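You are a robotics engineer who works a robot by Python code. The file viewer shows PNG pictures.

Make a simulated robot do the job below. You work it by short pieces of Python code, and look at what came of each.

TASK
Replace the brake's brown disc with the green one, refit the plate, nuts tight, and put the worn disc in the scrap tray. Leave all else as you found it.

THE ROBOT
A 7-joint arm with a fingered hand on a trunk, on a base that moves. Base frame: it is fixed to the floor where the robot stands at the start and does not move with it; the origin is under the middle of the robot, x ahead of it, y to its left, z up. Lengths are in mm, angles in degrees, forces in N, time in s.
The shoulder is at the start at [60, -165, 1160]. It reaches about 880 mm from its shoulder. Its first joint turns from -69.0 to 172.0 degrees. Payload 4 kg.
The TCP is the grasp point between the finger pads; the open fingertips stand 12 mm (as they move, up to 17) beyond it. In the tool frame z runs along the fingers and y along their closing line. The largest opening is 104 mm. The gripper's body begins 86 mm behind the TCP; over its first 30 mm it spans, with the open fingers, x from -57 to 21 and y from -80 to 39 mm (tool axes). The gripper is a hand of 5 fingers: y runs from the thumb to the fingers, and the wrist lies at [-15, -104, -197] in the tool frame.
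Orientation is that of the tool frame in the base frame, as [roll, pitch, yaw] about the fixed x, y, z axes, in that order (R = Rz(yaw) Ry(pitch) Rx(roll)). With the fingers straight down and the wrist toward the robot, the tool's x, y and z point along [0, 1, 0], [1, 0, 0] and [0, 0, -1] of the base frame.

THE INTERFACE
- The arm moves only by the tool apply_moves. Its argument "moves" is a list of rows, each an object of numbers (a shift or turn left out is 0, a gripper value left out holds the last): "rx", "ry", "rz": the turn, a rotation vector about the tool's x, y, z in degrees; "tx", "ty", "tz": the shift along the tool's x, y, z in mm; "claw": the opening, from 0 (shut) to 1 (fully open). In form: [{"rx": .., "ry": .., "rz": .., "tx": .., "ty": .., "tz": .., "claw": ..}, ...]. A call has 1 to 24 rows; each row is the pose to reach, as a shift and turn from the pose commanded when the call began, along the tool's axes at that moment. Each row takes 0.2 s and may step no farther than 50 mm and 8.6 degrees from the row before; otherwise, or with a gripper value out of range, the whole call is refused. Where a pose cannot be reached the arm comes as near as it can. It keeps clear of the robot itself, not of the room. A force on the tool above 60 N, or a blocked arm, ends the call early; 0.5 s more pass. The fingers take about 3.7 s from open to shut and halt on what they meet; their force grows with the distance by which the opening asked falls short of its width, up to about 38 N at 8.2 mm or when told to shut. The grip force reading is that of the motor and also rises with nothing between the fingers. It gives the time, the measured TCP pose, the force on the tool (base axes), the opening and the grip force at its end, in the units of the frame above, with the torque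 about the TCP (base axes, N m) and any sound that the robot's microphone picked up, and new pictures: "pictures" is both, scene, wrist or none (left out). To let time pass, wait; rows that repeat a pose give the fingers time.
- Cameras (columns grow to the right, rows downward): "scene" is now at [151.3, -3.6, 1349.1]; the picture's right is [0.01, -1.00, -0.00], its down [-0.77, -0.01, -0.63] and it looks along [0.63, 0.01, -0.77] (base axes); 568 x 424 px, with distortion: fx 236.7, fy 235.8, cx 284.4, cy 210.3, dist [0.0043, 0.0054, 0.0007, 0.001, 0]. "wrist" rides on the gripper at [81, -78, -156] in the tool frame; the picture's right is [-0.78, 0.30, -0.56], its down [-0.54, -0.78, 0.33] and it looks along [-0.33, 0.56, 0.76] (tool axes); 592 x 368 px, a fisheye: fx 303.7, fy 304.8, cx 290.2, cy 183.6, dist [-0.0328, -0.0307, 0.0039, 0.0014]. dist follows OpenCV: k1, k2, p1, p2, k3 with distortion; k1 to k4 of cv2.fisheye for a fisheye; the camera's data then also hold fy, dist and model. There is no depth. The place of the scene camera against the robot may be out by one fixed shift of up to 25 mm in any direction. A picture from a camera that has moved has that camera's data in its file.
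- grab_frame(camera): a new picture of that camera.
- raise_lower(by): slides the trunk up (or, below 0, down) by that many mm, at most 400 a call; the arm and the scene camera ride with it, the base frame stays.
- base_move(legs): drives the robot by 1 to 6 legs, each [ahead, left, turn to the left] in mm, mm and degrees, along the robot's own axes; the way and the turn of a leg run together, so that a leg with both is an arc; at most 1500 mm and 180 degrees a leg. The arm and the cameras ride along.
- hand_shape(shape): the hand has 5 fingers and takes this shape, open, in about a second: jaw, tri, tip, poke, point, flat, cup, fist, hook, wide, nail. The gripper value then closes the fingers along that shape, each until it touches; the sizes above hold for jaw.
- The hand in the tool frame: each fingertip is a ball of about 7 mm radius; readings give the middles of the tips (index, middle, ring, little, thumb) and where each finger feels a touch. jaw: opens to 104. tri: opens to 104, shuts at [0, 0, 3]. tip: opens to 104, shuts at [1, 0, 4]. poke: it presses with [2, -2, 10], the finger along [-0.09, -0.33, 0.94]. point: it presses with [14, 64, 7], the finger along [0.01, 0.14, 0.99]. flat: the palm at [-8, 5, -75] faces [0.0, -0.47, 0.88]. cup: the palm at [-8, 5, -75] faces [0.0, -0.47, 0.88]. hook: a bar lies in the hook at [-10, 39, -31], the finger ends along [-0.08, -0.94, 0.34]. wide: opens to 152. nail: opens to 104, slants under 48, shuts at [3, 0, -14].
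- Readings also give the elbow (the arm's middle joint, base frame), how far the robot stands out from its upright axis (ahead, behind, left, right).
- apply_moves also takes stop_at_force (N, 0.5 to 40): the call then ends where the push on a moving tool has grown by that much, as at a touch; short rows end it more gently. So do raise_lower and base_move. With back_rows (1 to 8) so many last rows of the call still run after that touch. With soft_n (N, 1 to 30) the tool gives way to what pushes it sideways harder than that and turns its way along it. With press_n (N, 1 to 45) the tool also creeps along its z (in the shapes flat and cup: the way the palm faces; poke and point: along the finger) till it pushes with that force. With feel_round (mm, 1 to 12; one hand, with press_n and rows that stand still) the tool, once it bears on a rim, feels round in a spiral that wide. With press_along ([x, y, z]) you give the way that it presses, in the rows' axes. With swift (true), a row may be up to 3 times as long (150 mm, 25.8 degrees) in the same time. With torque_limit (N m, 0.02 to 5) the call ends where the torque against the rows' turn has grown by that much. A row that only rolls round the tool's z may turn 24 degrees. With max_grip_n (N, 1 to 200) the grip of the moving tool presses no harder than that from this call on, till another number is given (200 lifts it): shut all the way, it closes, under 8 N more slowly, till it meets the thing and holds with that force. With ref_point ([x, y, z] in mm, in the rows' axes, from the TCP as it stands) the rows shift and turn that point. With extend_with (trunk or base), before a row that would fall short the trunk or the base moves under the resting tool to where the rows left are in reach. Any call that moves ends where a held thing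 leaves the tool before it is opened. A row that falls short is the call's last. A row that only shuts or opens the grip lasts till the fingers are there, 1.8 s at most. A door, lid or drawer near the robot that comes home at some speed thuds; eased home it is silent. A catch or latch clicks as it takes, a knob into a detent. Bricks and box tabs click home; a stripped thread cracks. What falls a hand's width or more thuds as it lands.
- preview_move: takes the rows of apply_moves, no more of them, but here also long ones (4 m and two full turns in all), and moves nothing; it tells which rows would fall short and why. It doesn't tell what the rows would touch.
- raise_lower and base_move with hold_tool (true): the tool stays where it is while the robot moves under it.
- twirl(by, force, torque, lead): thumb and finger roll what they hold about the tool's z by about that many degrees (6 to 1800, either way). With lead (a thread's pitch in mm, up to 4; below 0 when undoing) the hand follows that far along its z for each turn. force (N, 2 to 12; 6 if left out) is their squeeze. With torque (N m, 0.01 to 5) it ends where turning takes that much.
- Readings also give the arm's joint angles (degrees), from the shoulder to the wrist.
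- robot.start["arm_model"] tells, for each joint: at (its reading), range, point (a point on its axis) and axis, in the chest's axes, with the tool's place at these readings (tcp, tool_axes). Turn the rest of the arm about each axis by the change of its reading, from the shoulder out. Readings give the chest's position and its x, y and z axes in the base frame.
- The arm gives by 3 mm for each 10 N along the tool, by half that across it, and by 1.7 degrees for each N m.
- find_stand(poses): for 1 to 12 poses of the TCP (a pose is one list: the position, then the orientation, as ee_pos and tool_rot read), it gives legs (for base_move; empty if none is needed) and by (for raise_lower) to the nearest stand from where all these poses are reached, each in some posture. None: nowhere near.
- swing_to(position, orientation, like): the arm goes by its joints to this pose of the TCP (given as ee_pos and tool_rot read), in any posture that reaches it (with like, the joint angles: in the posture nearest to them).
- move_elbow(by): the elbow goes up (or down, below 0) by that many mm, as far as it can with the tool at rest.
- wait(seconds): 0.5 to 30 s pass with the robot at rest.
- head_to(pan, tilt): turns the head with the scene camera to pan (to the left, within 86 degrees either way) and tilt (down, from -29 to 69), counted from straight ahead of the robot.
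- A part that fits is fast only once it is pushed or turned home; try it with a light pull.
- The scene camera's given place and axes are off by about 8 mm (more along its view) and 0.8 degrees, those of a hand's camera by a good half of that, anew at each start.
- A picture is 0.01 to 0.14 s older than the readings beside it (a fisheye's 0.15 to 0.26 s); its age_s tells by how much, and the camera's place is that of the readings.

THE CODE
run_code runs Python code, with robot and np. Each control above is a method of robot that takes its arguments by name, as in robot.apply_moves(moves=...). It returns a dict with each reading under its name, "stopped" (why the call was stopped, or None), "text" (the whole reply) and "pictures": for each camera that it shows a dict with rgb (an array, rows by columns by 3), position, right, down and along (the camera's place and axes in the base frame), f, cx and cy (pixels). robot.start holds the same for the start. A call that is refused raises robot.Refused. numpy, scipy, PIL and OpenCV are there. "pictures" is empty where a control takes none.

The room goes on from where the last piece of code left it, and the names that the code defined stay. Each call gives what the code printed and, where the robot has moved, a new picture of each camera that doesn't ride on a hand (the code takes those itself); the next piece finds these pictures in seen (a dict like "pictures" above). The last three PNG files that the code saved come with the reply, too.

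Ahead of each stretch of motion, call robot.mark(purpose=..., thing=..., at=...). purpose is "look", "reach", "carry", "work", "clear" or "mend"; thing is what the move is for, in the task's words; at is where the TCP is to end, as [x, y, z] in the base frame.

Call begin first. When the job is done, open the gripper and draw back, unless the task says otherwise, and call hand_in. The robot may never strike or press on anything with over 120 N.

Request:
begin()

```text
The code runs in /workdir/runs/start0.
time_s: 0.0
ee_pos: [522.0, -345.6, 1111.1]
tool_rot: [-180.0, -0.1, 90.0]
contact_force: [-0.4, 0.0, -0.1]
wrist_torque: [0.01, -0.02, 0.01]
opening: 103.5
grasp_force: 0.1
shape: jaw
fingertips: [[6.6, 57.9, 2.6], [-11.7, 59.0, 4.1], [-27.8, 59.5, 0.0], [-42.9, 57.1, -18.8], [0.0, -58.8, 1.5]]
joint angles: [-12.1, 118.2, 18.4, 105.6, 100.9, -53.3, 28.3]
elbow: [114.5, -461.6, 1319.9]
trunk travel left (down, up): [-655.0, 255.0]
robot x, y, heading: [1.5, 3.3, 0.1]
stands out: [599.0, 240.0, 240.0, 544.0]
chest position: [1.7, -3.3, 1160.5]
chest axes: [[1.0, 0.0, -0.0017], [0.0, 1.0, 0.0036], [0.0017, -0.0036, 1.0]]
head pan, tilt: [0.8, 50.5]
at 0 s; pictures: scene
```

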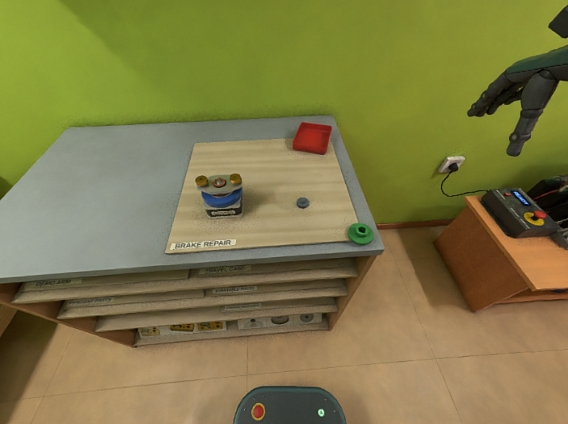

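```python
import numpy as np, cv2
from PIL import Image
print({k:v for k,v in robot.start.items() if k not in('pictures',)})
p=robot.start['pictures']
for k,v in p.items():
    print(k,{a:b for a,b in v.items() if a!='rgb'})
s=robot.grab_frame(camera='scene')
print(s.keys())
im=s['pictures']['scene']['rgb']
Image.fromarray(im[110:270,150:400]).resize((1500,960),Image.BICUBIC).save('a.png')
w=robot.grab_frame(camera='wrist')
print({a:b for a,b in w['pictures']['wrist'].items() if a!='rgb'})
Image.fromarray(w['pictures']['wrist']['rgb']).resize((1184,736),Image.BICUBIC).save('w.png')
```

```text
{'stopped': None, 'text': 'time_s: 0.0\nee_pos: [522.0, -345.6, 1111.1]\ntool_rot: [-180.0, -0.1, 90.0]\ncontact_force: [-0.4, 0.0, -0.1]\nwrist_torque: [0.01, -0.02, 0.01]\nopening: 103.5\ngrasp_force: 0.1\nshape: jaw\nfingertips: [[6.6, 57.9, 2.6], [-11.7, 59.0, 4.1], [-27.8, 59.5, 0.0], [-42.9, 57.1, -18.8], [0.0, -58.8, 1.5]]\njoint angles: [-12.1, 118.2, 18.4, 105.6, 100.9, -53.3, 28.3]\nelbow: [114.5, -461.6, 1319.9]\ntrunk travel left (down, up): [-655.0, 255.0]\nrobot x, y, heading: [1.5, 3.3, 0.1]\nstands out: [599.0, 240.0, 240.0, 544.0]\nchest position: [1.7, -3.3, 1160.5]\nchest axes: [[1.0, 0.0, -0.0017], [0.0, 1.0, 0.0036], [0.0017, -0.0036, 1.0]]\nhead pan, tilt: [0.8, 50.5]', 'time_s': 0.0, 'ee_pos': [522.0, -345.6, 1111.1], 'tool_rot': [-180.0, -0.1, 90.0], 'contact_force': [-0.4, 0.0, -0.1], 'wrist_torque': [0.01, -0.02, 0.01], 'opening': 103.5, 'grasp_force': 0.1, 'shape': 'jaw', 'fingertips': [[6.6, 57.9, 2.6], [-11.7, 59.0, 4.1], [-27.8, 59.5, 0.0], [-42.9, 57.1, -18.8], [0.0, -58.8, 1.5]], 'joint angles': [-12.1, 118.2, 18.4, 105.6, 100.9, -53.3, 28.3], 'elbow': [114.5, -461.6, 1319.9], 'trunk travel left (down, up)': [-655.0, 255.0], 'robot x, y, heading': [1.5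, 3.3, 0.1], 'stands out': [599.0, 240.0, 240.0, 544.0], 'chest position': [1.7, -3.3, 1160.5], 'chest axes': [[1.0, 0.0, -0.0017], [0.0, 1.0, 0.0036], [0.0017, -0.0036, 1.0]], 'head pan, tilt': [0.8, 50.5], 'arm_model': {'at': [-12.1, 118.17, 18.39, 105.57, 100.94, -53.26, 28.32], 'range': [[-66.0, 170.0], [-23.0, 147.0], [-147.0, 147.0], [2.0, 144.0], [-164.0, 164.0], [-115.0, 115.0], [-172.0, 172.0]], 'point': [[58.1, -90.8, 0.3], [58.1, -160.8, 0.6], [68.1, -250.5, 48.0], [111.2, -457.0, 160.1], [212.9, -434.2, 164.0], [413.9, -351.6, 152.4], [447.1, -351.8, 108.5]], 'axis': [[0.0, -1.0, 0.0036], [-0.9781, 0.0008, 0.208], [0.0982, -0.8799, 0.4649], [-0.1345, 0.4512, 0.8822], [0.9235, 0.3798, -0.0535], [0.3782, -0.8785, 0.2919], [0.6037, -0.0049, -0.7972]], 'slides': [False, False, False, False, False, False, False], 'tcp': [518.8, -337.8, -44.7], 'tool_axes': [[-0.0001, 1.0, -0.0063], [1.0, 0.0001, 0.0023], [0.0023, -0.0063, -1.0]]}}
scene {'position': array([ 151.3,   -3.6, 1349.1]), 'right': array([ 0.0135, -0.9999, -0.0036]), 'down': array([-0.7731, -0.0081, -0.6342]), 'along': array([ 0.6341,  0.0114, -0.7731]), 'f': 236.7, 'cx': 284.4, 'cy': 210.3, 'fy': 235.8, 'dist': array([0.0043, 0.0054, 0.0007, 0.001 , 0.    ]), 'model': 'radial', 'age_s': 0.04}
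wrist {'position': array([ 446.9, -264.2, 1267. ]), 'right': array([ 0.2956, -0.7776,  0.5548]), 'down': array([-0.7779, -0.5331, -0.3327]), 'along': array([ 0.5544, -0.3333, -0.7625]), 'f': 303.7, 'cx': 290.2, 'cy': 183.6, 'fy': 304.8, 'dist': array([-0.0328, -0.0307,  0.0039,  0.0014]), 'model': 'fisheye', 'age_s': 0.191}
dict_keys(['stopped', 'text', 'taken', 'pictures'])
{'position': array([ 446.9, -264.2, 1267. ]), 'right': array([ 0.2956, -0.7776,  0.5548]), 'down': array([-0.7779, -0.5331, -0.3327]), 'along': array([ 0.5544, -0.3333, -0.7625]), 'f': 303.7, 'cx': 290.2, 'cy': 183.6, 'fy': 304.8, 'dist': array([-0.0328, -0.0307,  0.0039,  0.0014]), 'model': 'fisheye', 'age_s': 0.191}
at 0 s; pictures: a.png, w.png
```

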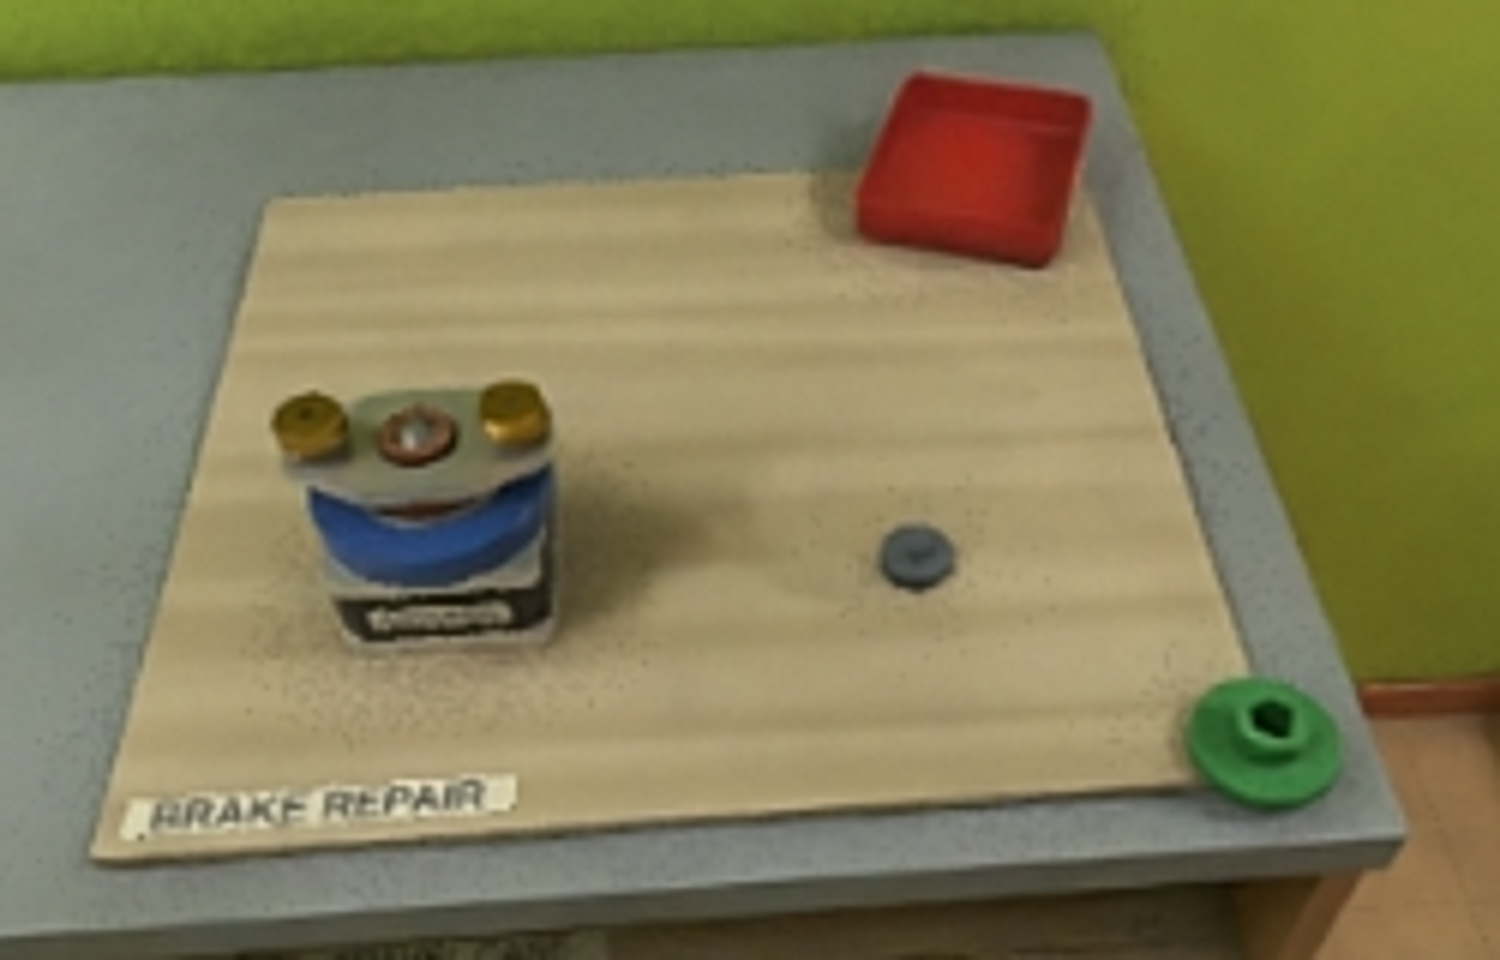

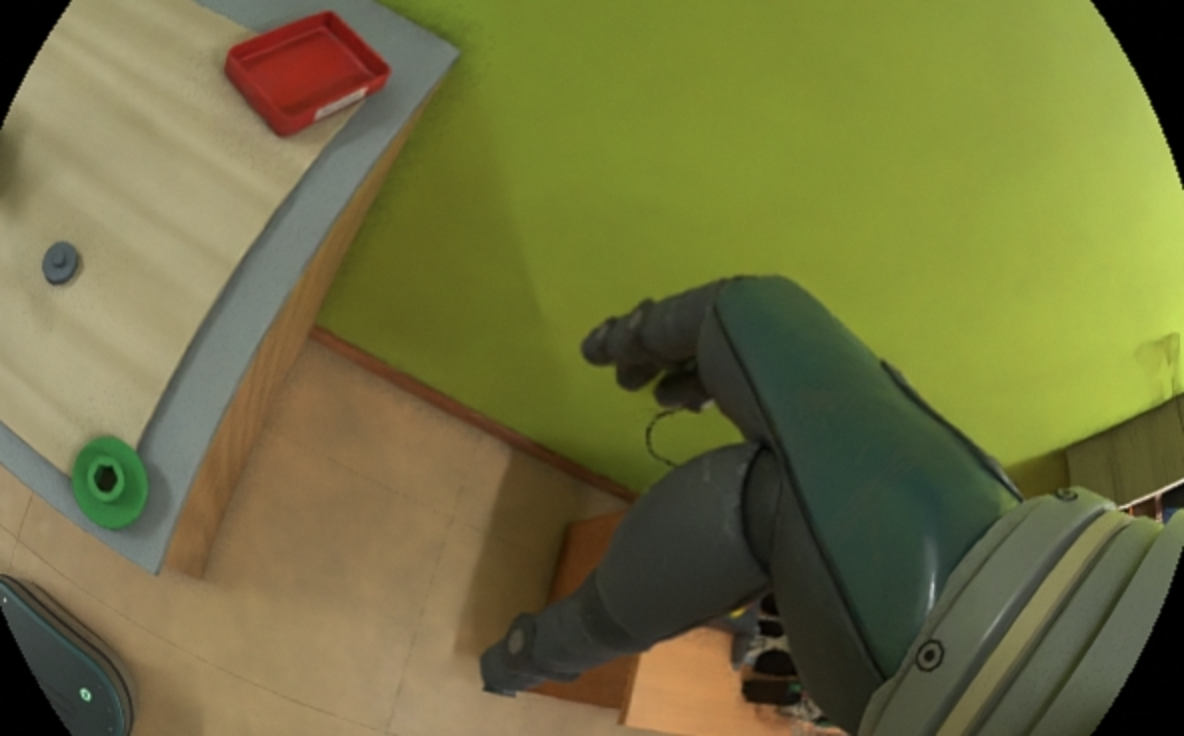

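```python
from scipy.spatial.transform import Rotation as Rot
def avg(cam,n=8):
    fr=[robot.grab_frame(camera=cam)['pictures'][cam] for _ in range(n)]
    c=dict(fr[-1]); c['rgb']=np.clip(np.mean([f['rgb'].astype(float) for f in fr],0)+.5,0,255).astype(np.uint8); return c
def KD(c): return np.array([[c['f'],0,c['cx']],[0,c['fy'],c['cy']],[0,0,1.]]),np.array(c['dist'],float)
def CR(c):
    M=np.array([c['right'],c['down'],c['along']]).T
    u,_,v=np.linalg.svd(M); return u@v
def ray(c,uv):
    K,D=KD(c); p=np.array(uv,float).reshape(-1,1,2)
    n=(cv2.fisheye.undistortPoints(p,K,D) if c['model']=='fisheye' else cv2.undistortPoints(p,K,D)).reshape(-1,2)
    d=np.c_[n,np.ones(len(n))]@CR(c).T; d/=np.linalg.norm(d,axis=1)[:,None]
    return d[0] if np.ndim(uv)==1 else d
def proj(c,P):
    K,D=KD(c); Q=(np.array(P,float).reshape(-1,3)-c['position'])@CR(c)
    if c['model']=='fisheye': uv=cv2.fisheye.projectPoints(Q.reshape(-1,1,3),np.zeros(3),np.zeros(3),K,D)[0]
    else: uv=cv2.projectPoints(Q,np.zeros(3),np.zeros(3),K,D)[0]
    uv=uv.reshape(-1,2); return uv[0] if np.ndim(P)==1 else uv
def onz(c,uv,z):
    d=ray(c,uv); o=np.array(c['position'])
    return o+d*((z-o[2])/d[...,2])[...,None]
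def tri(obs):
    A=np.zeros((3,3));b=np.zeros(3)
    for c,uv in obs:
        d=ray(c,uv);M=np.eye(3)-np.outer(d,d);A+=M;b+=M@c['position']
    P=np.linalg.solve(A,b)
    return P,[round(float(np.linalg.norm(np.cross(P-c['position'],ray(c,uv)))),1) for c,uv in obs]
def crop(c,x0,y0,x1,y1,s,name,grid=10,pts=None,gam=1.0):
    im=c['rgb'][y0:y1,x0:x1]
    if gam!=1: im=(255*(im/255.)**gam).astype(np.uint8)
    im=cv2.resize(im,None,fx=s,fy=s,interpolation=cv2.INTER_CUBIC)
    f=lambda u,v:(int(round((u-x0+.5)*s-.5)),int(round((v-y0+.5)*s-.5)))
    if grid:
        for x in range((x0//grid+1)*grid,x1,grid):
            X=f(x,0)[0];cv2.line(im,(X,0),(X,8),(255,255,255),1);cv2.putText(im,str(x),(X-12,20),0,.38,(255,255,255),1)
        for y in range((y0//grid+1)*grid,y1,grid):
            Y=f(0,y)[1];cv2.line(im,(0,Y),(8,Y),(255,255,255),1);cv2.putText(im,str(y),(10,Y+4),0,.38,(255,255,255),1)
    if pts is not None:
        for u,v in pts: cv2.circle(im,f(u,v),1,(255,0,255),-1)
    Image.fromarray(im).save(name)
np.set_printoptions(precision=1,suppress=True)
S0=avg('scene',16);W0=avg('wrist',16)
crop(S0,185,165,255,225,16,'a.png')
crop(S0,285,185,390,260,10,'b.png')
crop(W0,0,100,130,300,6,'c.png')
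for n,a,b in [('peg',(302.5,201.5),(29.5,130)),('green',(361.3,229.3),(52,238.5)),('corner',(383.8,248.5),(78.5,286.5)),('farcorner',(332.5,115),(229.5,25.5)),('traycorner',(331.5,125.5),(194.5,34.5))]:
    print(n,tri([(S0,a),(W0,b)]))
```

```text
peg (array([551.5, -44.6, 893.4]), [3.1, 3.1])
green (array([ 458.3, -171.3,  908.8]), [0.6, 0.6])
corner (array([ 428.1, -223.5,  877.4]), [0.1, 0.1])
farcorner (array([ 980. , -172.5,  887.3]), [9.3, 9.3])
traycorner (array([ 849.1, -148.6,  924.1]), [8.1, 8.1])
at 0 s; pictures: a.png, b.png, c.png
```

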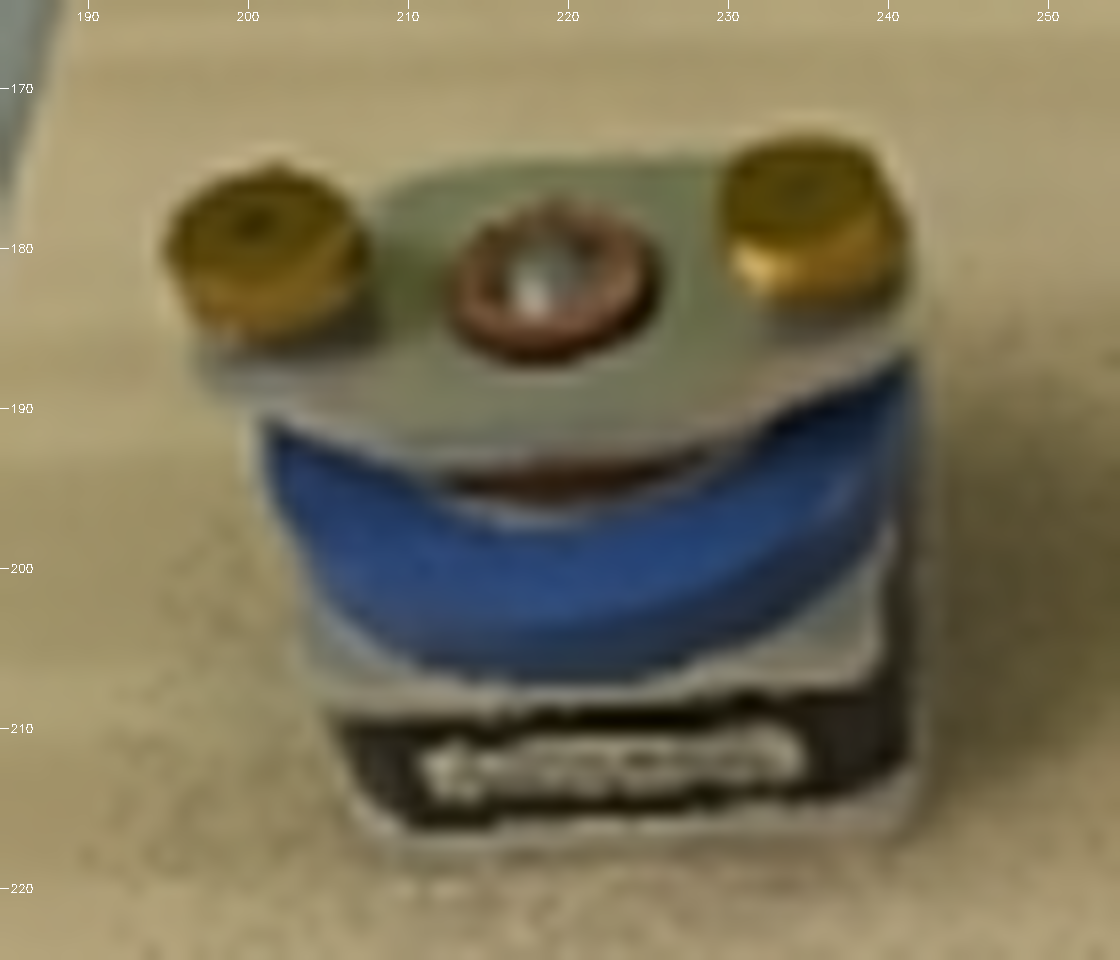

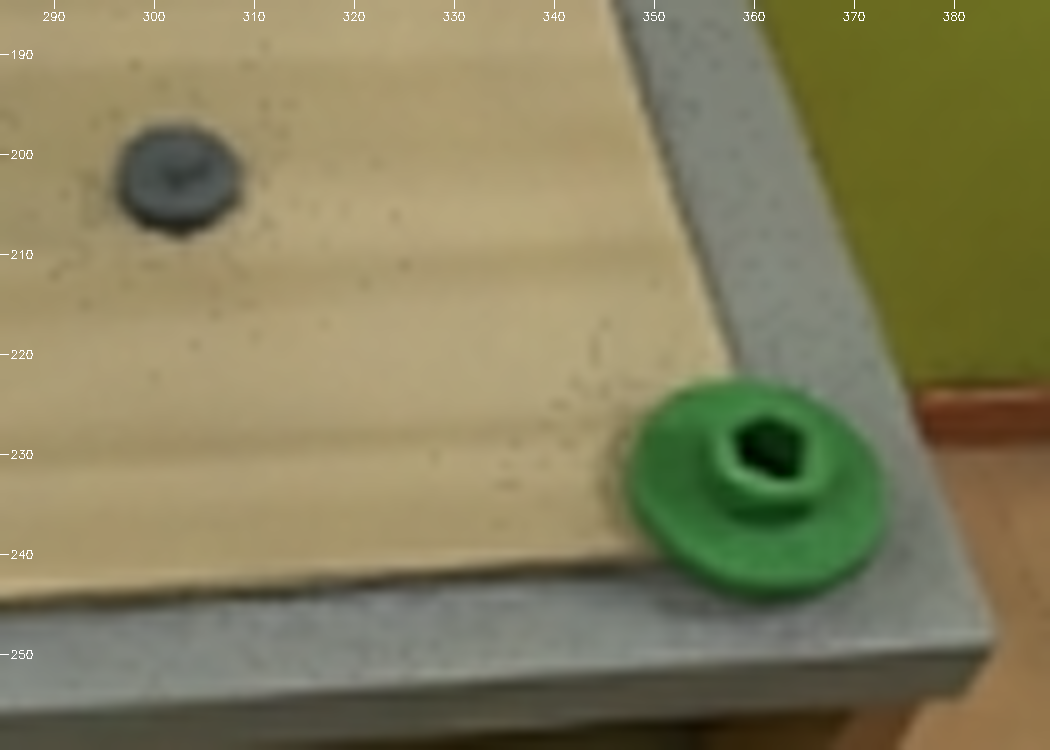

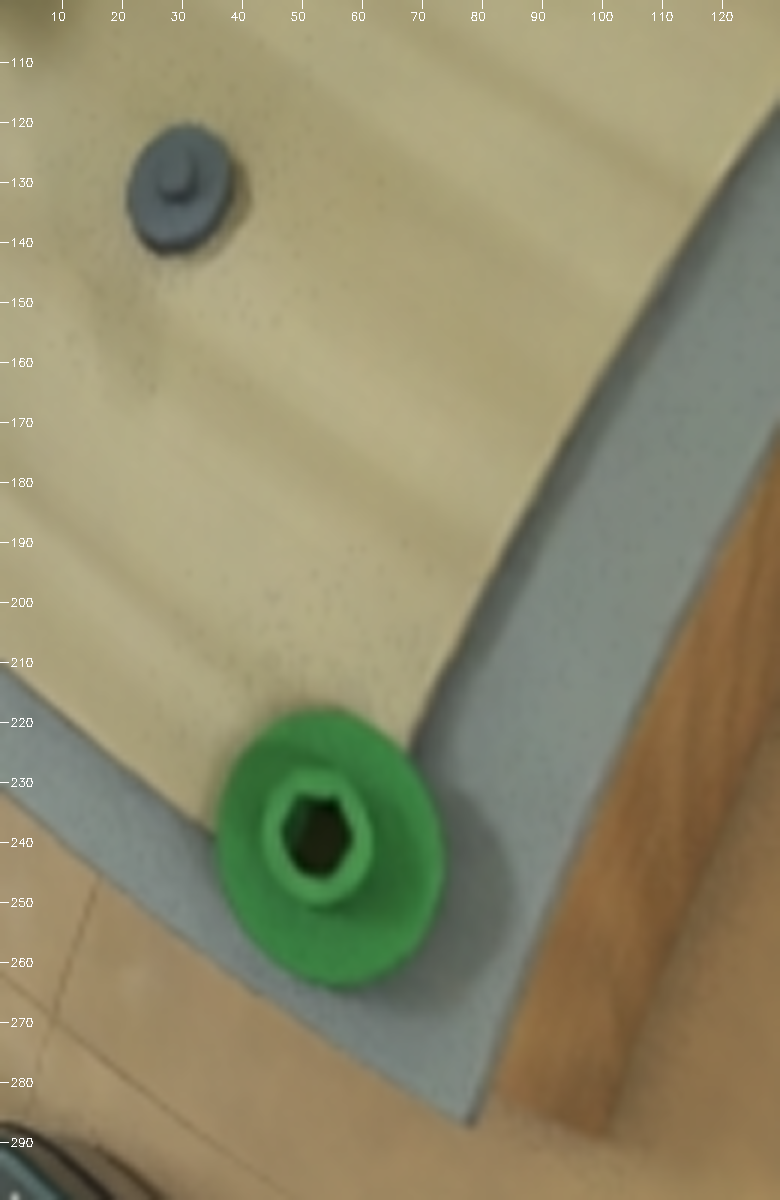

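```python
for n,uv in [('baseL',(209,218)),('baseR',(241.5,216)),('matFL',(165,252.5)),('matBL',(194.5,143)),('matFR',(364,239)),('tray',(312,143))]:
    print(n,onz(S0,uv,885))
for z in (940,960,980,1000):
    print(z,onz(S0,(200.3,178.5),z),onz(S0,(234.5,176),z),onz(S0,(219,181.5),z))
def TR(r): return Rot.from_euler('xyz',r['tool_rot'],degrees=True).as_matrix()
def Rdown(yaw): return Rot.from_euler('xyz',[180,0,yaw],degrees=True).as_matrix()
last=robot.start
def show(r):
    print('t',r['time_s'],'pos',r['ee_pos'],'rot',r['tool_rot'],'F',r['contact_force'],'T',r['wrist_torque'],'open',r['opening'],'grip',r['grasp_force'],'stop',r['stopped'])
def mkrows(wps,claw=None,step=35,astep=7,frm=None,ease=True,nmin=1):
    # wps: list of (pos,R or None); straight pieces, corners rounded by sampling
    r=frm or last
    p0=np.array(r['ee_pos']);R0=TR(r)
    P=[p0];Rs=[R0]
    for p,R in wps: P.append(np.array(p,float));Rs.append(Rs[-1] if R is None else R)
    L=[max(np.linalg.norm(P[i+1]-P[i])/step,np.degrees(Rot.from_matrix(Rs[i].T@Rs[i+1]).magnitude())/astep,1e-6) for i in range(len(wps))]
    cum=np.r_[0,np.cumsum(L)]
    n=max(nmin,int(np.ceil(cum[-1]*(1.15 if ease else 1))))
    rows=[]
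    for k in range(1,n+1):
        u=k/n
        if ease and n>2: u=0.5*u+0.5*(3*u*u-2*u**3)
        s=u*cum[-1];i=min(np.searchsorted(cum,s)-1,len(L)-1);f=(s-cum[i])/L[i]
        p=P[i]+f*(P[i+1]-P[i]);R=Rs[i]@Rot.from_rotvec(f*Rot.from_matrix(Rs[i].T@Rs[i+1]).as_rotvec()).as_matrix()
        t=R0.T@(p-p0);rv=np.degrees(Rot.from_matrix(R0.T@R).as_rotvec())
        row=dict(tx=t[0],ty=t[1],tz=t[2],rx=rv[0],ry=rv[1],rz=rv[2]);row={a:round(float(b),3) for a,b in row.items()}
        if claw is not None: row['claw']=float(claw)
        rows.append(row)
    return rows
def go(wps,claw=None,step=35,astep=7,ease=True,nmin=1,**kw):
    global last
    last=robot.apply_moves(moves=mkrows(wps,claw,step,astep,ease=ease,nmin=nmin),**kw);show(last);return last
for yaw in (90,105,120):
    print(yaw,robot.preview_move(moves=mkrows([([520,110,1060],Rdown(yaw)),([520,190,960],None),([520,150,930],None)],step=100,ease=False))['text'])
print(robot.preview_move(moves=mkrows([([800,-100,1000],Rdown(90)),([800,-100,910],None),([458,-171,1000],None),([458,-171,900],None)],step=100,ease=False))['text'])
```

```text
baseL [505.3 189.5 885. ]
baseR [512.4 109.8 885. ]
matFL [408.  266.1 885. ]
matBL [819.  305.7 885. ]
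matFR [ 448.3 -180.9  885. ]
tray [822.  -84.1 885. ]
940 [588.7 215.7 940. ] [598.7 130.8 940. ] [578.2 166.5 940. ]
960 [567.3 205.  960. ] [576.9 124.3 960. ] [557.4 158.2 960. ]
980 [545.9 194.3 980. ] [555.  117.7 980. ] [536.5 149.9 980. ]
1000 [ 524.5  183.6 1000. ] [ 533.1  111.1 1000. ] [ 515.6  141.5 1000. ]
90 would fall short: row 4, 5, 6, 7 (row 4: joint 1, 2 at its end (1 is at the shoulder); short by 28.0 mm and 0.0 degrees; another posture of the arm reaches the last pose; with extend_with the robot looks for a place from which the rows are in reach)
fingertips at the last pose, as now bent (base frame): [[577.0, 157.0, 927.0], [578.0, 140.0, 926.0], [578.0, 123.0, 930.0], [576.0, 108.0, 949.0], [460.0, 151.0, 928.0]]
105 would fall short: row 4, 5, 6, 7 (row 4: joint 1, 2 at its end (1 is at the shoulder); short by 8.0 mm and 0.0 degrees; another posture of the arm reaches the last pose; with extend_with the robot looks for a place from which the rows are in reach)
fingertips at the last pose, as now bent (base frame): [[574.0, 171.0, 927.0], [579.0, 155.0, 926.0], [584.0, 139.0, 930.0], [585.0, 124.0, 949.0], [462.0, 135.0, 928.0]]
120 would fall short: row 5, 6, 7 (row 5: joint 1, 2 at its end (1 is at the shoulder); short by 81.0 mm and 5.0 degrees; another posture of the arm reaches the last pose; with extend_with the robot looks for a place from which the rows are in reach)
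fingertips at the last pose, as now bent (base frame): [[567.0, 185.0, 927.0], [576.0, 171.0, 926.0], [584.0, 156.0, 930.0], [590.0, 142.0, 949.0], [468.0, 121.0, 928.0]]
would fall short: row 3, 4, 5, 6, 7 (row 3: joint 1, 2 at its end (1 is at the shoulder); short by 10.0 mm and 0.0 degrees; another posture of the arm reaches the last pose; with extend_with the robot looks for a place from which the rows are in reach)
fingertips at the last pose, as now bent (base frame): [[515.0, -164.0, 898.0], [516.0, -181.0, 897.0], [516.0, -198.0, 901.0], [514.0, -213.0, 920.0], [398.0, -170.0, 899.0]]
at 0 s; pictures: scene
```

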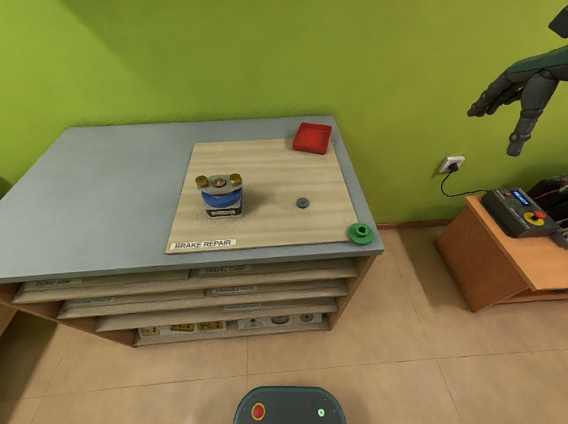

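```python
for yaw in (90,100,120):
    poses=[[555,118,972,180,0,yaw],[546,195,972,180,0,yaw],[550,155,1040,180,0,yaw],[458,-171,900,180,0,yaw],[820,-90,930,180,0,yaw],[550,20,892,180,0,yaw]]
    print(yaw,robot.find_stand(poses=poses)['text'])
AM=robot.start['arm_model']
def fk(q,chest=None):
    R=np.eye(3);t=np.zeros(3);pts=[]
    for i in range(7):
        a=np.array(AM['axis'][i]);a=a/np.linalg.norm(a);p=np.array(AM['point'][i])
        pts.append(R@p+t)
        Ri=Rot.from_rotvec(a*np.radians(q[i]-AM['at'][i])).as_matrix()
        t=R@(p-Ri@p)+t;R=R@Ri
    c=np.array(last['chest position']) if chest is None else np.array(chest)
    return R@np.array(AM['tcp'])+t+c,R@np.array(AM['tool_axes']).T,np.array(pts)+c
from scipy.optimize import least_squares
rng=np.array(AM['range'])
def iks(p,R,chest=None,n=25):
    out=[];g=np.random.default_rng(0)
    mid=rng.mean(1);hw=(rng[:,1]-rng[:,0])/2
    for k in range(n):
        q0=np.array(last['joint angles']) if k==0 else g.uniform(rng[:,0],rng[:,1])
        def f(q):
            a,B,_=fk(q,chest);return np.r_[a-p,np.degrees(Rot.from_matrix(R.T@B).as_rotvec())*3,2*((q-mid)/hw)**3]
        s=least_squares(f,q0,bounds=(rng[:,0],rng[:,1]),max_nfev=60)
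        if np.linalg.norm(s.fun[:6])<1 and not any(np.abs(s.x-o).max()<10 for o in out): out.append(s.x)
    return out
for chest in ([1.7,-3.3,1160.5],[1.7,150,1160.5],[1.7,200,1260.5],[1.7,200,1060.5]):
    print('chest',chest)
    for q in iks(np.array([546,195,972]),Rdown(96),chest,8): print(q,fk(q,chest)[2][3])
```

```text
90 legs: [[150.0, 150.0, 0.0]]
by: 100.0
100 legs: [[150.0, 150.0, 0.0]]
by: 0.0
120 legs: [[150.0, 0.0, 0.0]]
by: 100.0
chest [1.7, -3.3, 1160.5]
[ 95.8   0.5 -95.1  86.4  59.3 -79.7  84.4] [ 398.3 -147.2 1194.2]
[ 102.5   -0.5 -102.7   86.5 -114.2   73.4  -92.2] [ 392.3 -141.3 1230.7]
chest [1.7, 150, 1160.5]
[ 101.6   25.3 -102.   107.2   60.8  -72.6   83.2] [ 369.7 -138.4 1221.3]
[ 102.4   25.2 -103.   107.2 -118.7   71.8  -96.4] [ 369.2 -137.6 1225.4]
chest [1.7, 200, 1260.5]
[ 75.4  34.  -88.6 109.1  40.9 -75.5  74.7] [ 343.5 -134.8 1188.7]
[  87.3   33.  -103.   109.1 -134.6   68.3  -97.2] [ 355.  -129.7 1243.8]
chest [1.7, 200, 1060.5]
[-63.9 147.   77.4 108.3  76.1 -71.9  73.3] [ 327.2 -129.2 1188.3]
[ -63.9  147.    77.4  108.3 -103.9   71.9 -106.7] [ 327.2 -129.2 1188.3]
[ 112.4   33.5  -98.   108.2 -105.8   75.2 -107.7] [ 332.9 -131.7 1171.4]
at 0 s; pictures: scene
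```

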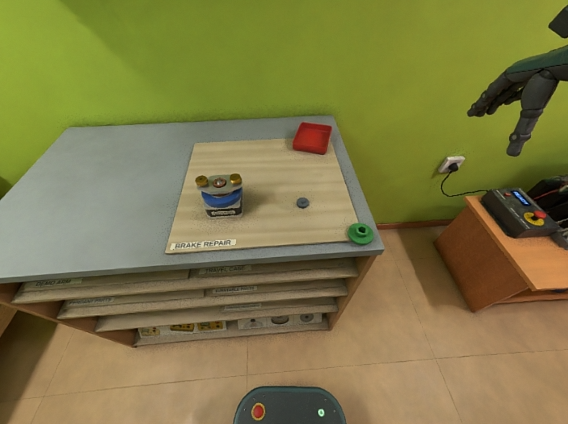

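```python
mid=rng.mean(1);hw=(rng[:,1]-rng[:,0])/2
def ik1(p,R,chest,q0):
    def f(q):
        a,B,_=fk(q,chest);return np.r_[a-p,np.degrees(Rot.from_matrix(R.T@B).as_rotvec())*3,4*((q-mid)/hw)**5]
    s=least_squares(f,q0,bounds=(rng[:,0],rng[:,1]),max_nfev=40)
    return s.x,np.linalg.norm(s.fun[:6])
tg=[((555,118,972),96),((546,195,972),96),((550,155,1040),96),((458,-171,900),96),((458,-171,900),66),((820,-85,925),90),((520,30,892),96)]
for ch in ([60,200,1160],[60,280,1160],[60,200,1260],[60,280,1060],[80,200,1060]):
    print(ch)
    for nm,q0 in (('A',[-30,125,45,105,90,-60,50]),('B',[90,30,-95,105,55,-72,75])):
        o=[]
        for p,y in tg:
            q,e=ik1(np.array(p),Rdown(y),ch,np.array(q0,float));m=hw-np.abs(q-mid)
            o.append('%d@j%d%s'%(m.min(),m.argmin()+1,'' if e<1 else '!%d'%e))
        print('  ',nm,o)
```

```text
[60, 200, 1160]
   A ['8@j2', '0@j1', '5@j2', '19@j4', '12@j4', '0@j2!29', '12@j4']
   B ['18@j4', '21@j4', '20@j4', '19@j4', '12@j4', '48@j4', '12@j4']
[60, 280, 1160]
   A ['18@j4', '9@j2', '16@j2', '31@j4', '22@j4', '0@j1!28', '16@j4']
   B ['18@j4', '16@j4', '18@j4', '31@j4', '22@j4', '35@j4', '16@j4']
[60, 200, 1260]
   A ['0@j1', '0@j1!33', '2@j2', '25@j4', '19@j4', '0@j1!79', '0@j1']
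   B ['21@j4', '23@j4', '19@j4', '25@j4', '19@j4', '40@j4', '20@j4']
[60, 280, 1060]
   A ['21@j2', '12@j2', '17@j2', '30@j4', '22@j4', '0@j1!6', '15@j4']
   B ['21@j4', '20@j4', '25@j4', '30@j4', '22@j4', '34@j4', '15@j4']
[80, 200, 1060]
   A ['12@j2', '1@j2', '7@j2', '15@j4', '8@j4', '1@j1', '7@j4']
   B ['18@j4', '20@j4', '24@j4', '15@j4', '8@j4', '49@j6', '7@j4']
at 0 s; pictures: none, as the robot has not moved
```

```python
tg2=tg+[((458,-171,900),126),((458,-171,1000),96),((820,-85,1000),90),((640,20,892),96),((550,155,950),66),((550,155,950),126)]
for ch in ([2,-3,1160],[2,100,1160],[2,150,1160],[40,150,1160],[40,200,1160],[40,200,1210]):
    o=[]
    for p,y in tg2:
        q,e=ik1(np.array(p),Rdown(y),ch,np.array([90,30,-95,105,55,-72,75.]));m=hw-np.abs(q-mid)
        o.append('%d@j%d%s'%(m.min(),m.argmin()+1,'' if e<1 else '!%d'%e))
    print(ch,o)
for p,y in tg2: print(p,y,robot.find_stand(poses=[list(p)+[180,0,y]])['text'].replace('\n',' '))
```

```text
[2, -3, 1160] ['36@j2', '23@j2', '29@j2', '11@j4', '11@j4', '14@j4', '31@j4', '18@j4', '10@j4', '14@j4', '44@j6', '19@j2', '37@j2']
[2, 100, 1160] ['36@j4', '38@j6', '38@j6', '17@j4', '13@j4', '17@j4', '25@j4', '26@j4', '16@j4', '17@j4', '48@j6', '29@j6', '40@j4']
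[2, 150, 1160] ['32@j4', '36@j4', '35@j4', '21@j4', '16@j4', '10@j4!1', '23@j4', '32@j4', '21@j4', '10@j4!1', '50@j6', '29@j6', '36@j4']
[40, 150, 1160] ['24@j4', '29@j4', '28@j4', '15@j4', '10@j4', '43@j4', '16@j4', '25@j4', '14@j4', '43@j4', '41@j4', '28@j6', '28@j4']
[40, 200, 1160] ['22@j4', '24@j4', '24@j4', '21@j4', '15@j4', '37@j4', '16@j4', '32@j4', '21@j4', '37@j4', '42@j4', '27@j4', '26@j4']
[40, 200, 1210] ['23@j4', '25@j4', '23@j4', '24@j4', '17@j4', '34@j4', '19@j4', '35@j4', '20@j4', '38@j4', '44@j4', '27@j6', '27@j4']
(555, 118, 972) 96 legs: [] by: 0.0
(546, 195, 972) 96 legs: [] by: 0.0
(550, 155, 1040) 96 legs: [] by: 0.0
(458, -171, 900) 96 legs: [] by: 0.0
(458, -171, 900) 66 legs: [] by: 0.0
(820, -85, 925) 90 legs: [[150.0, 0.0, 0.0]] by: 0.0
(520, 30, 892) 96 legs: [] by: 0.0
(458, -171, 900) 126 legs: [] by: 0.0
(458, -171, 1000) 96 legs: [] by: 0.0
(820, -85, 1000) 90 legs: [[150.0, 0.0, 0.0]] by: 0.0
(640, 20, 892) 96 legs: [] by: 0.0
(550, 155, 950) 66 legs: [] by: 0.0
(550, 155, 950) 126 legs: [] by: 0.0
at 0 s; pictures: scene
```

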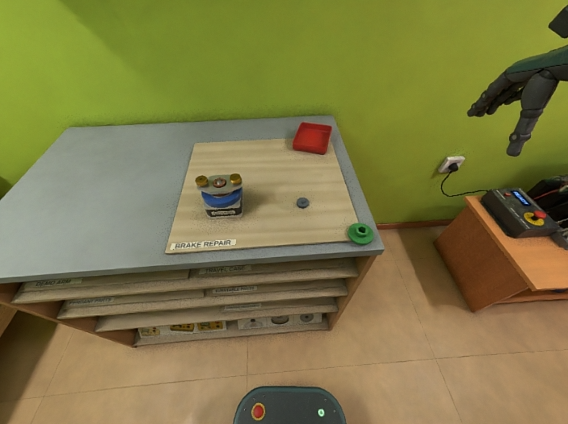

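```python
robot.mark(purpose='reach',thing='brake nuts',at=[572,-175,1111])
last=robot.base_move(legs=[[50,170,0]]);print(last['text'])
S1=avg('scene',12);W1=avg('wrist',12)
crop(W1,0,0,592,368,2,'w.png',grid=50)
u,v=proj(S1,[549,153,940]).astype(int)
crop(S1,u-35,v-35,u+35,v+30,15,'a.png')
```

```text
time_s: 1.9
ee_pos: [571.8, -176.8, 1111.6]
tool_rot: [-180.0, 0.0, 89.9]
contact_force: [-0.3, 1.1, 0.0]
wrist_torque: [0.0, 0.0, 0.01]
opening: 103.5
grasp_force: 0.1
shape: jaw
fingertips: [[6.6, 57.9, 2.6], [-11.7, 59.0, 4.1], [-27.8, 59.5, 0.0], [-42.9, 57.1, -18.8], [0.0, -58.8, 1.5]]
joint angles: [-12.2, 118.3, 18.5, 105.6, 101.0, -53.3, 28.3]
elbow: [164.6, -289.0, 1321.9]
trunk travel left (down, up): [-655.0, 255.0]
robot x, y, heading: [49.0, 172.1, -0.3]
stands out: [599.0, 240.0, 240.0, 543.0]
chest position: [51.1, 167.0, 1159.6]
chest axes: [[1.0, -0.0021, -0.0018], [0.0021, 1.0, 0.0031], [0.0018, -0.0031, 1.0]]
head pan, tilt: [0.8, 50.5]
at 2 s; pictures: scene, w.png, a.png
```

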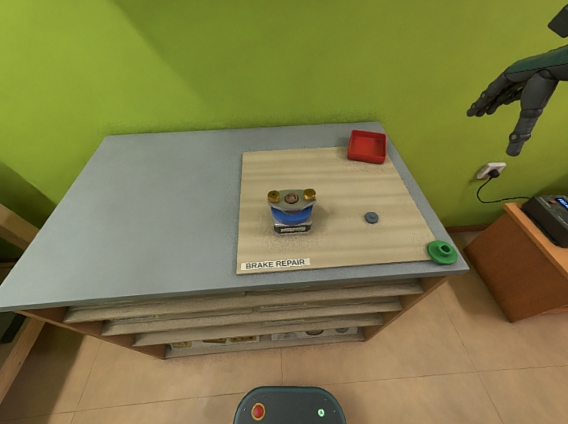

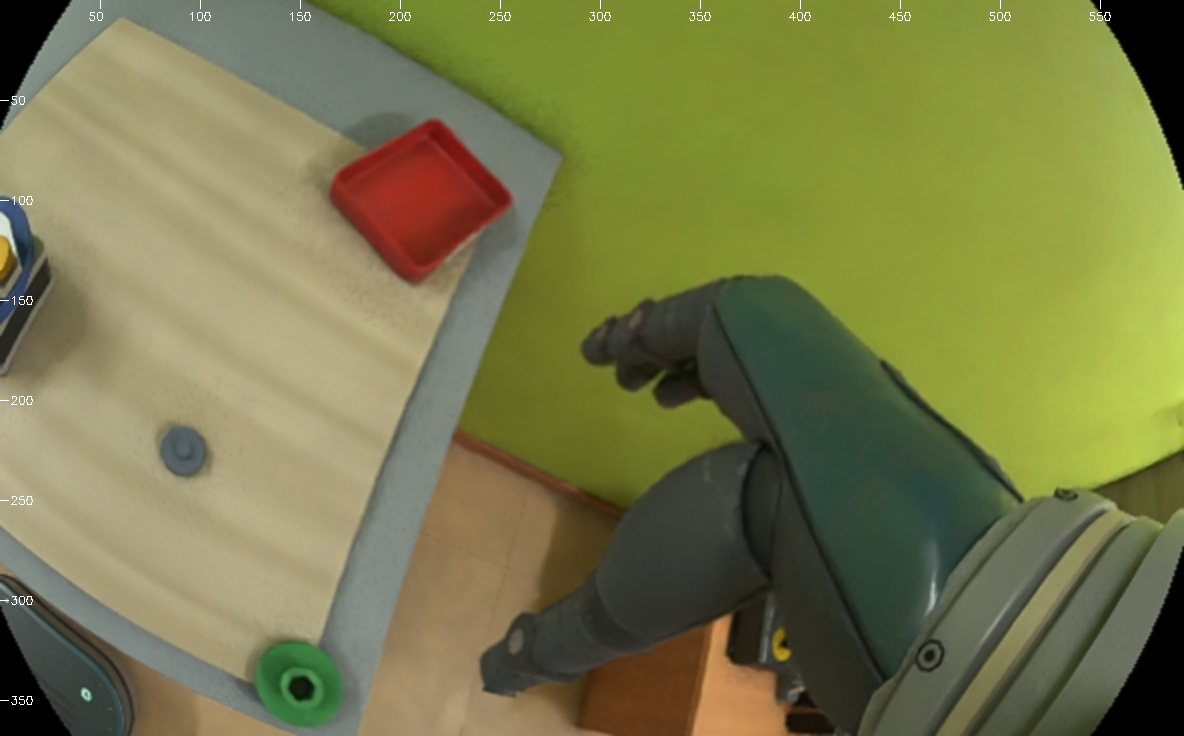

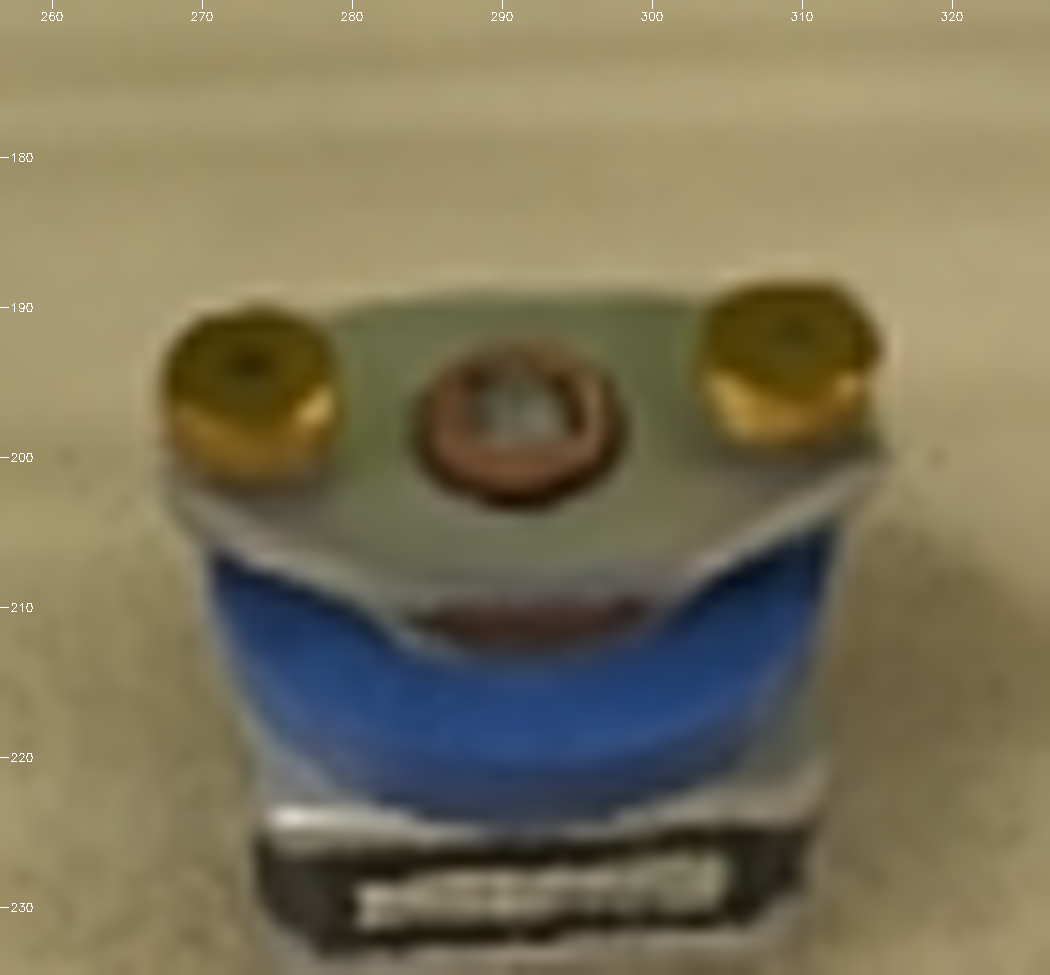

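```python
print('nutL',tri([(S0,(200.4,178.4)),(S1,(273.2,193.8))]))
print('nutR',tri([(S0,(234.4,176.2)),(S1,(309.2,191.8))]))
print('hub',tri([(S0,(219,181.5)),(S1,(291.2,197.3))]))
print('peg',tri([(S0,(302.5,202)),(S1,(371.5,216.5))]),tri([(W0,(29.5,130.5)),(W1,(91,225.3))]))
print('green',tri([(W0,(52.6,238.8)),(W1,(150,343))]))
print('farcorner',tri([(W0,(229.5,25.5)),(W1,(281,77))]),tri([(S0,(332.5,115)),(S1,(383,121.5))]))
crop(W1,70,200,190,368,6,'c.png')
crop(S1,335,115,475,280,6,'b.png')
```

```text
nutL (array([551.4, 196.3, 976.2]), [0.7, 0.7])
nutR (array([556.7, 118.4, 978.2]), [0.3, 0.3])
hub (array([554.6, 157. , 962.8]), [0.1, 0.1])
peg (array([564.4, -44.1, 881.9]), [0.8, 0.8]) (array([554.9, -32. , 866.4]), [1.1, 1.1])
green (array([ 458.4, -165.1,  879.6]), [0.6, 0.6])
farcorner (array([1028.1, -167.6,  842.7]), [1.0, 1.0]) (array([ 965.3, -165. ,  906.5]), [1.3, 1.3])
at 2 s; pictures: c.png, b.png
```

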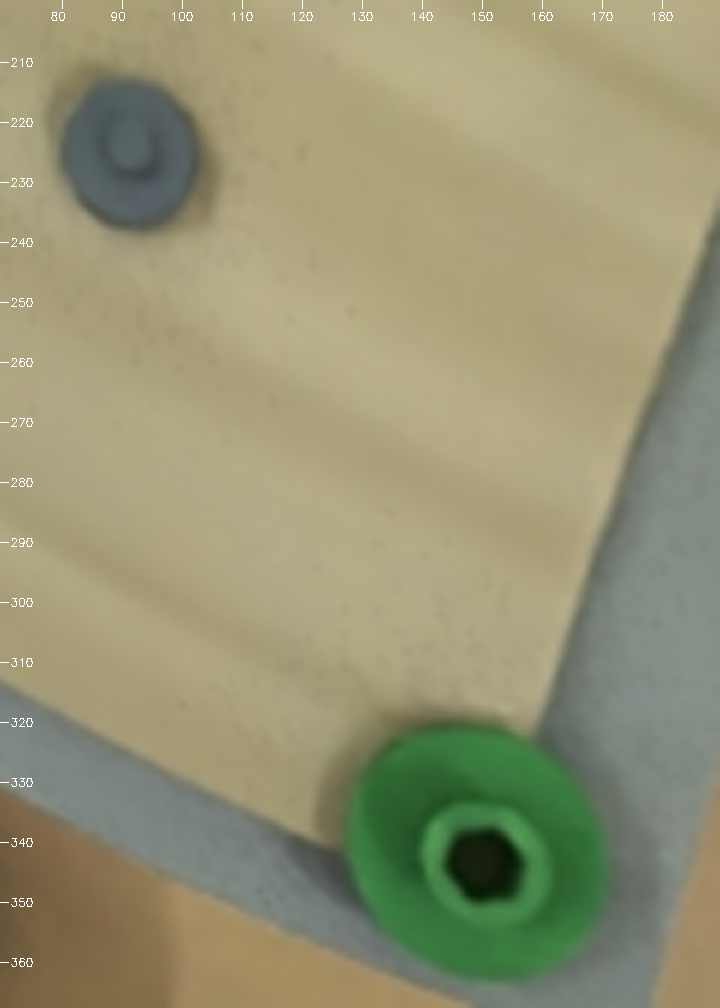

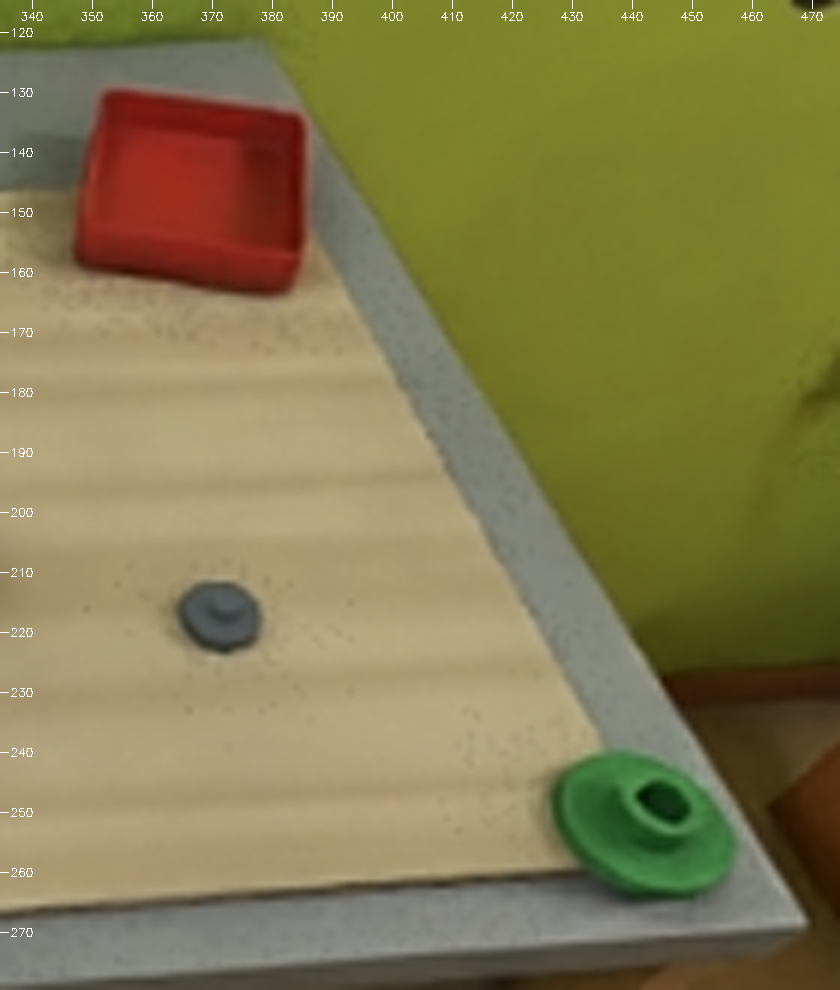

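```python
q,e=ik1(np.array([555,40,1065]),Rdown(95),None,np.array([100,30,-100,105,60,-72,80.]));print(q,e)
robot.mark(purpose='reach',thing='right nut',at=[555,40,1065])
last=robot.swing_to(position=[555,40,1065],orientation=[180,0,95],like=[float(x) for x in q]);print(last['text'])
last=robot.hand_shape(shape='tip');print(last['text'])
S2=avg('scene',8);W2=avg('wrist',12);r2=last
crop(W2,0,0,592,368,2,'w.png',grid=50)
u,v=proj(W2,[553,157,960]).astype(int)
crop(W2,max(u-70,0),v-70,u+80,v+80,7,'a.png')
```

```text
[108.7  56.4 -92.6 121.4  73.3 -77.4  62.7] 0.013318155153902007
time_s: 6.9
ee_pos: [555.7, 39.4, 1064.8]
tool_rot: [180.0, -0.3, 94.9]
contact_force: [0.5, 0.1, 0.5]
wrist_torque: [-0.03, -0.01, -0.01]
opening: 103.5
grasp_force: 0.1
shape: jaw
fingertips: [[6.6, 57.9, 2.6], [-11.7, 59.0, 4.1], [-27.8, 59.5, 0.0], [-42.9, 57.1, -18.8], [0.0, -58.8, 1.5]]
joint angles: [106.0, 55.7, -88.9, 121.7, 72.5, -79.6, 63.0]
elbow: [308.6, -262.8, 1217.8]
trunk travel left (down, up): [-655.0, 255.0]
robot x, y, heading: [49.1, 172.5, -0.3]
stands out: [584.0, 240.0, 240.0, 502.0]
chest position: [51.6, 167.7, 1158.9]
chest axes: [[1.0, -0.0023, -0.0023], [0.0023, 1.0, 0.0028], [0.0023, -0.0028, 1.0]]
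head pan, tilt: [0.8, 50.5]
time_s: 7.8
ee_pos: [555.7, 39.4, 1065.0]
tool_rot: [180.0, -0.3, 94.9]
contact_force: [-0.6, 0.3, 0.5]
wrist_torque: [-0.04, -0.01, -0.01]
opening: 98.3
grasp_force: 0.0
shape: tip
fingertips: [[0.2, 58.2, 2.2], [-9.2, -3.9, -42.8], [-25.1, -6.8, -52.1], [-36.1, -9.1, -54.7], [0.0, -58.8, 1.5]]
joint angles: [106.0, 55.7, -88.9, 121.7, 72.5, -79.7, 63.0]
elbow: [308.6, -262.8, 1217.8]
trunk travel left (down, up): [-655.0, 255.0]
robot x, y, heading: [49.1, 172.5, -0.3]
stands out: [573.0, 240.0, 240.0, 502.0]
chest position: [51.6, 167.7, 1158.9]
chest axes: [[1.0, -0.0023, -0.0022], [0.0023, 1.0, 0.0028], [0.0022, -0.0028, 1.0]]
head pan, tilt: [0.8, 50.5]
at 8 s; pictures: scene, w.png, a.png
```

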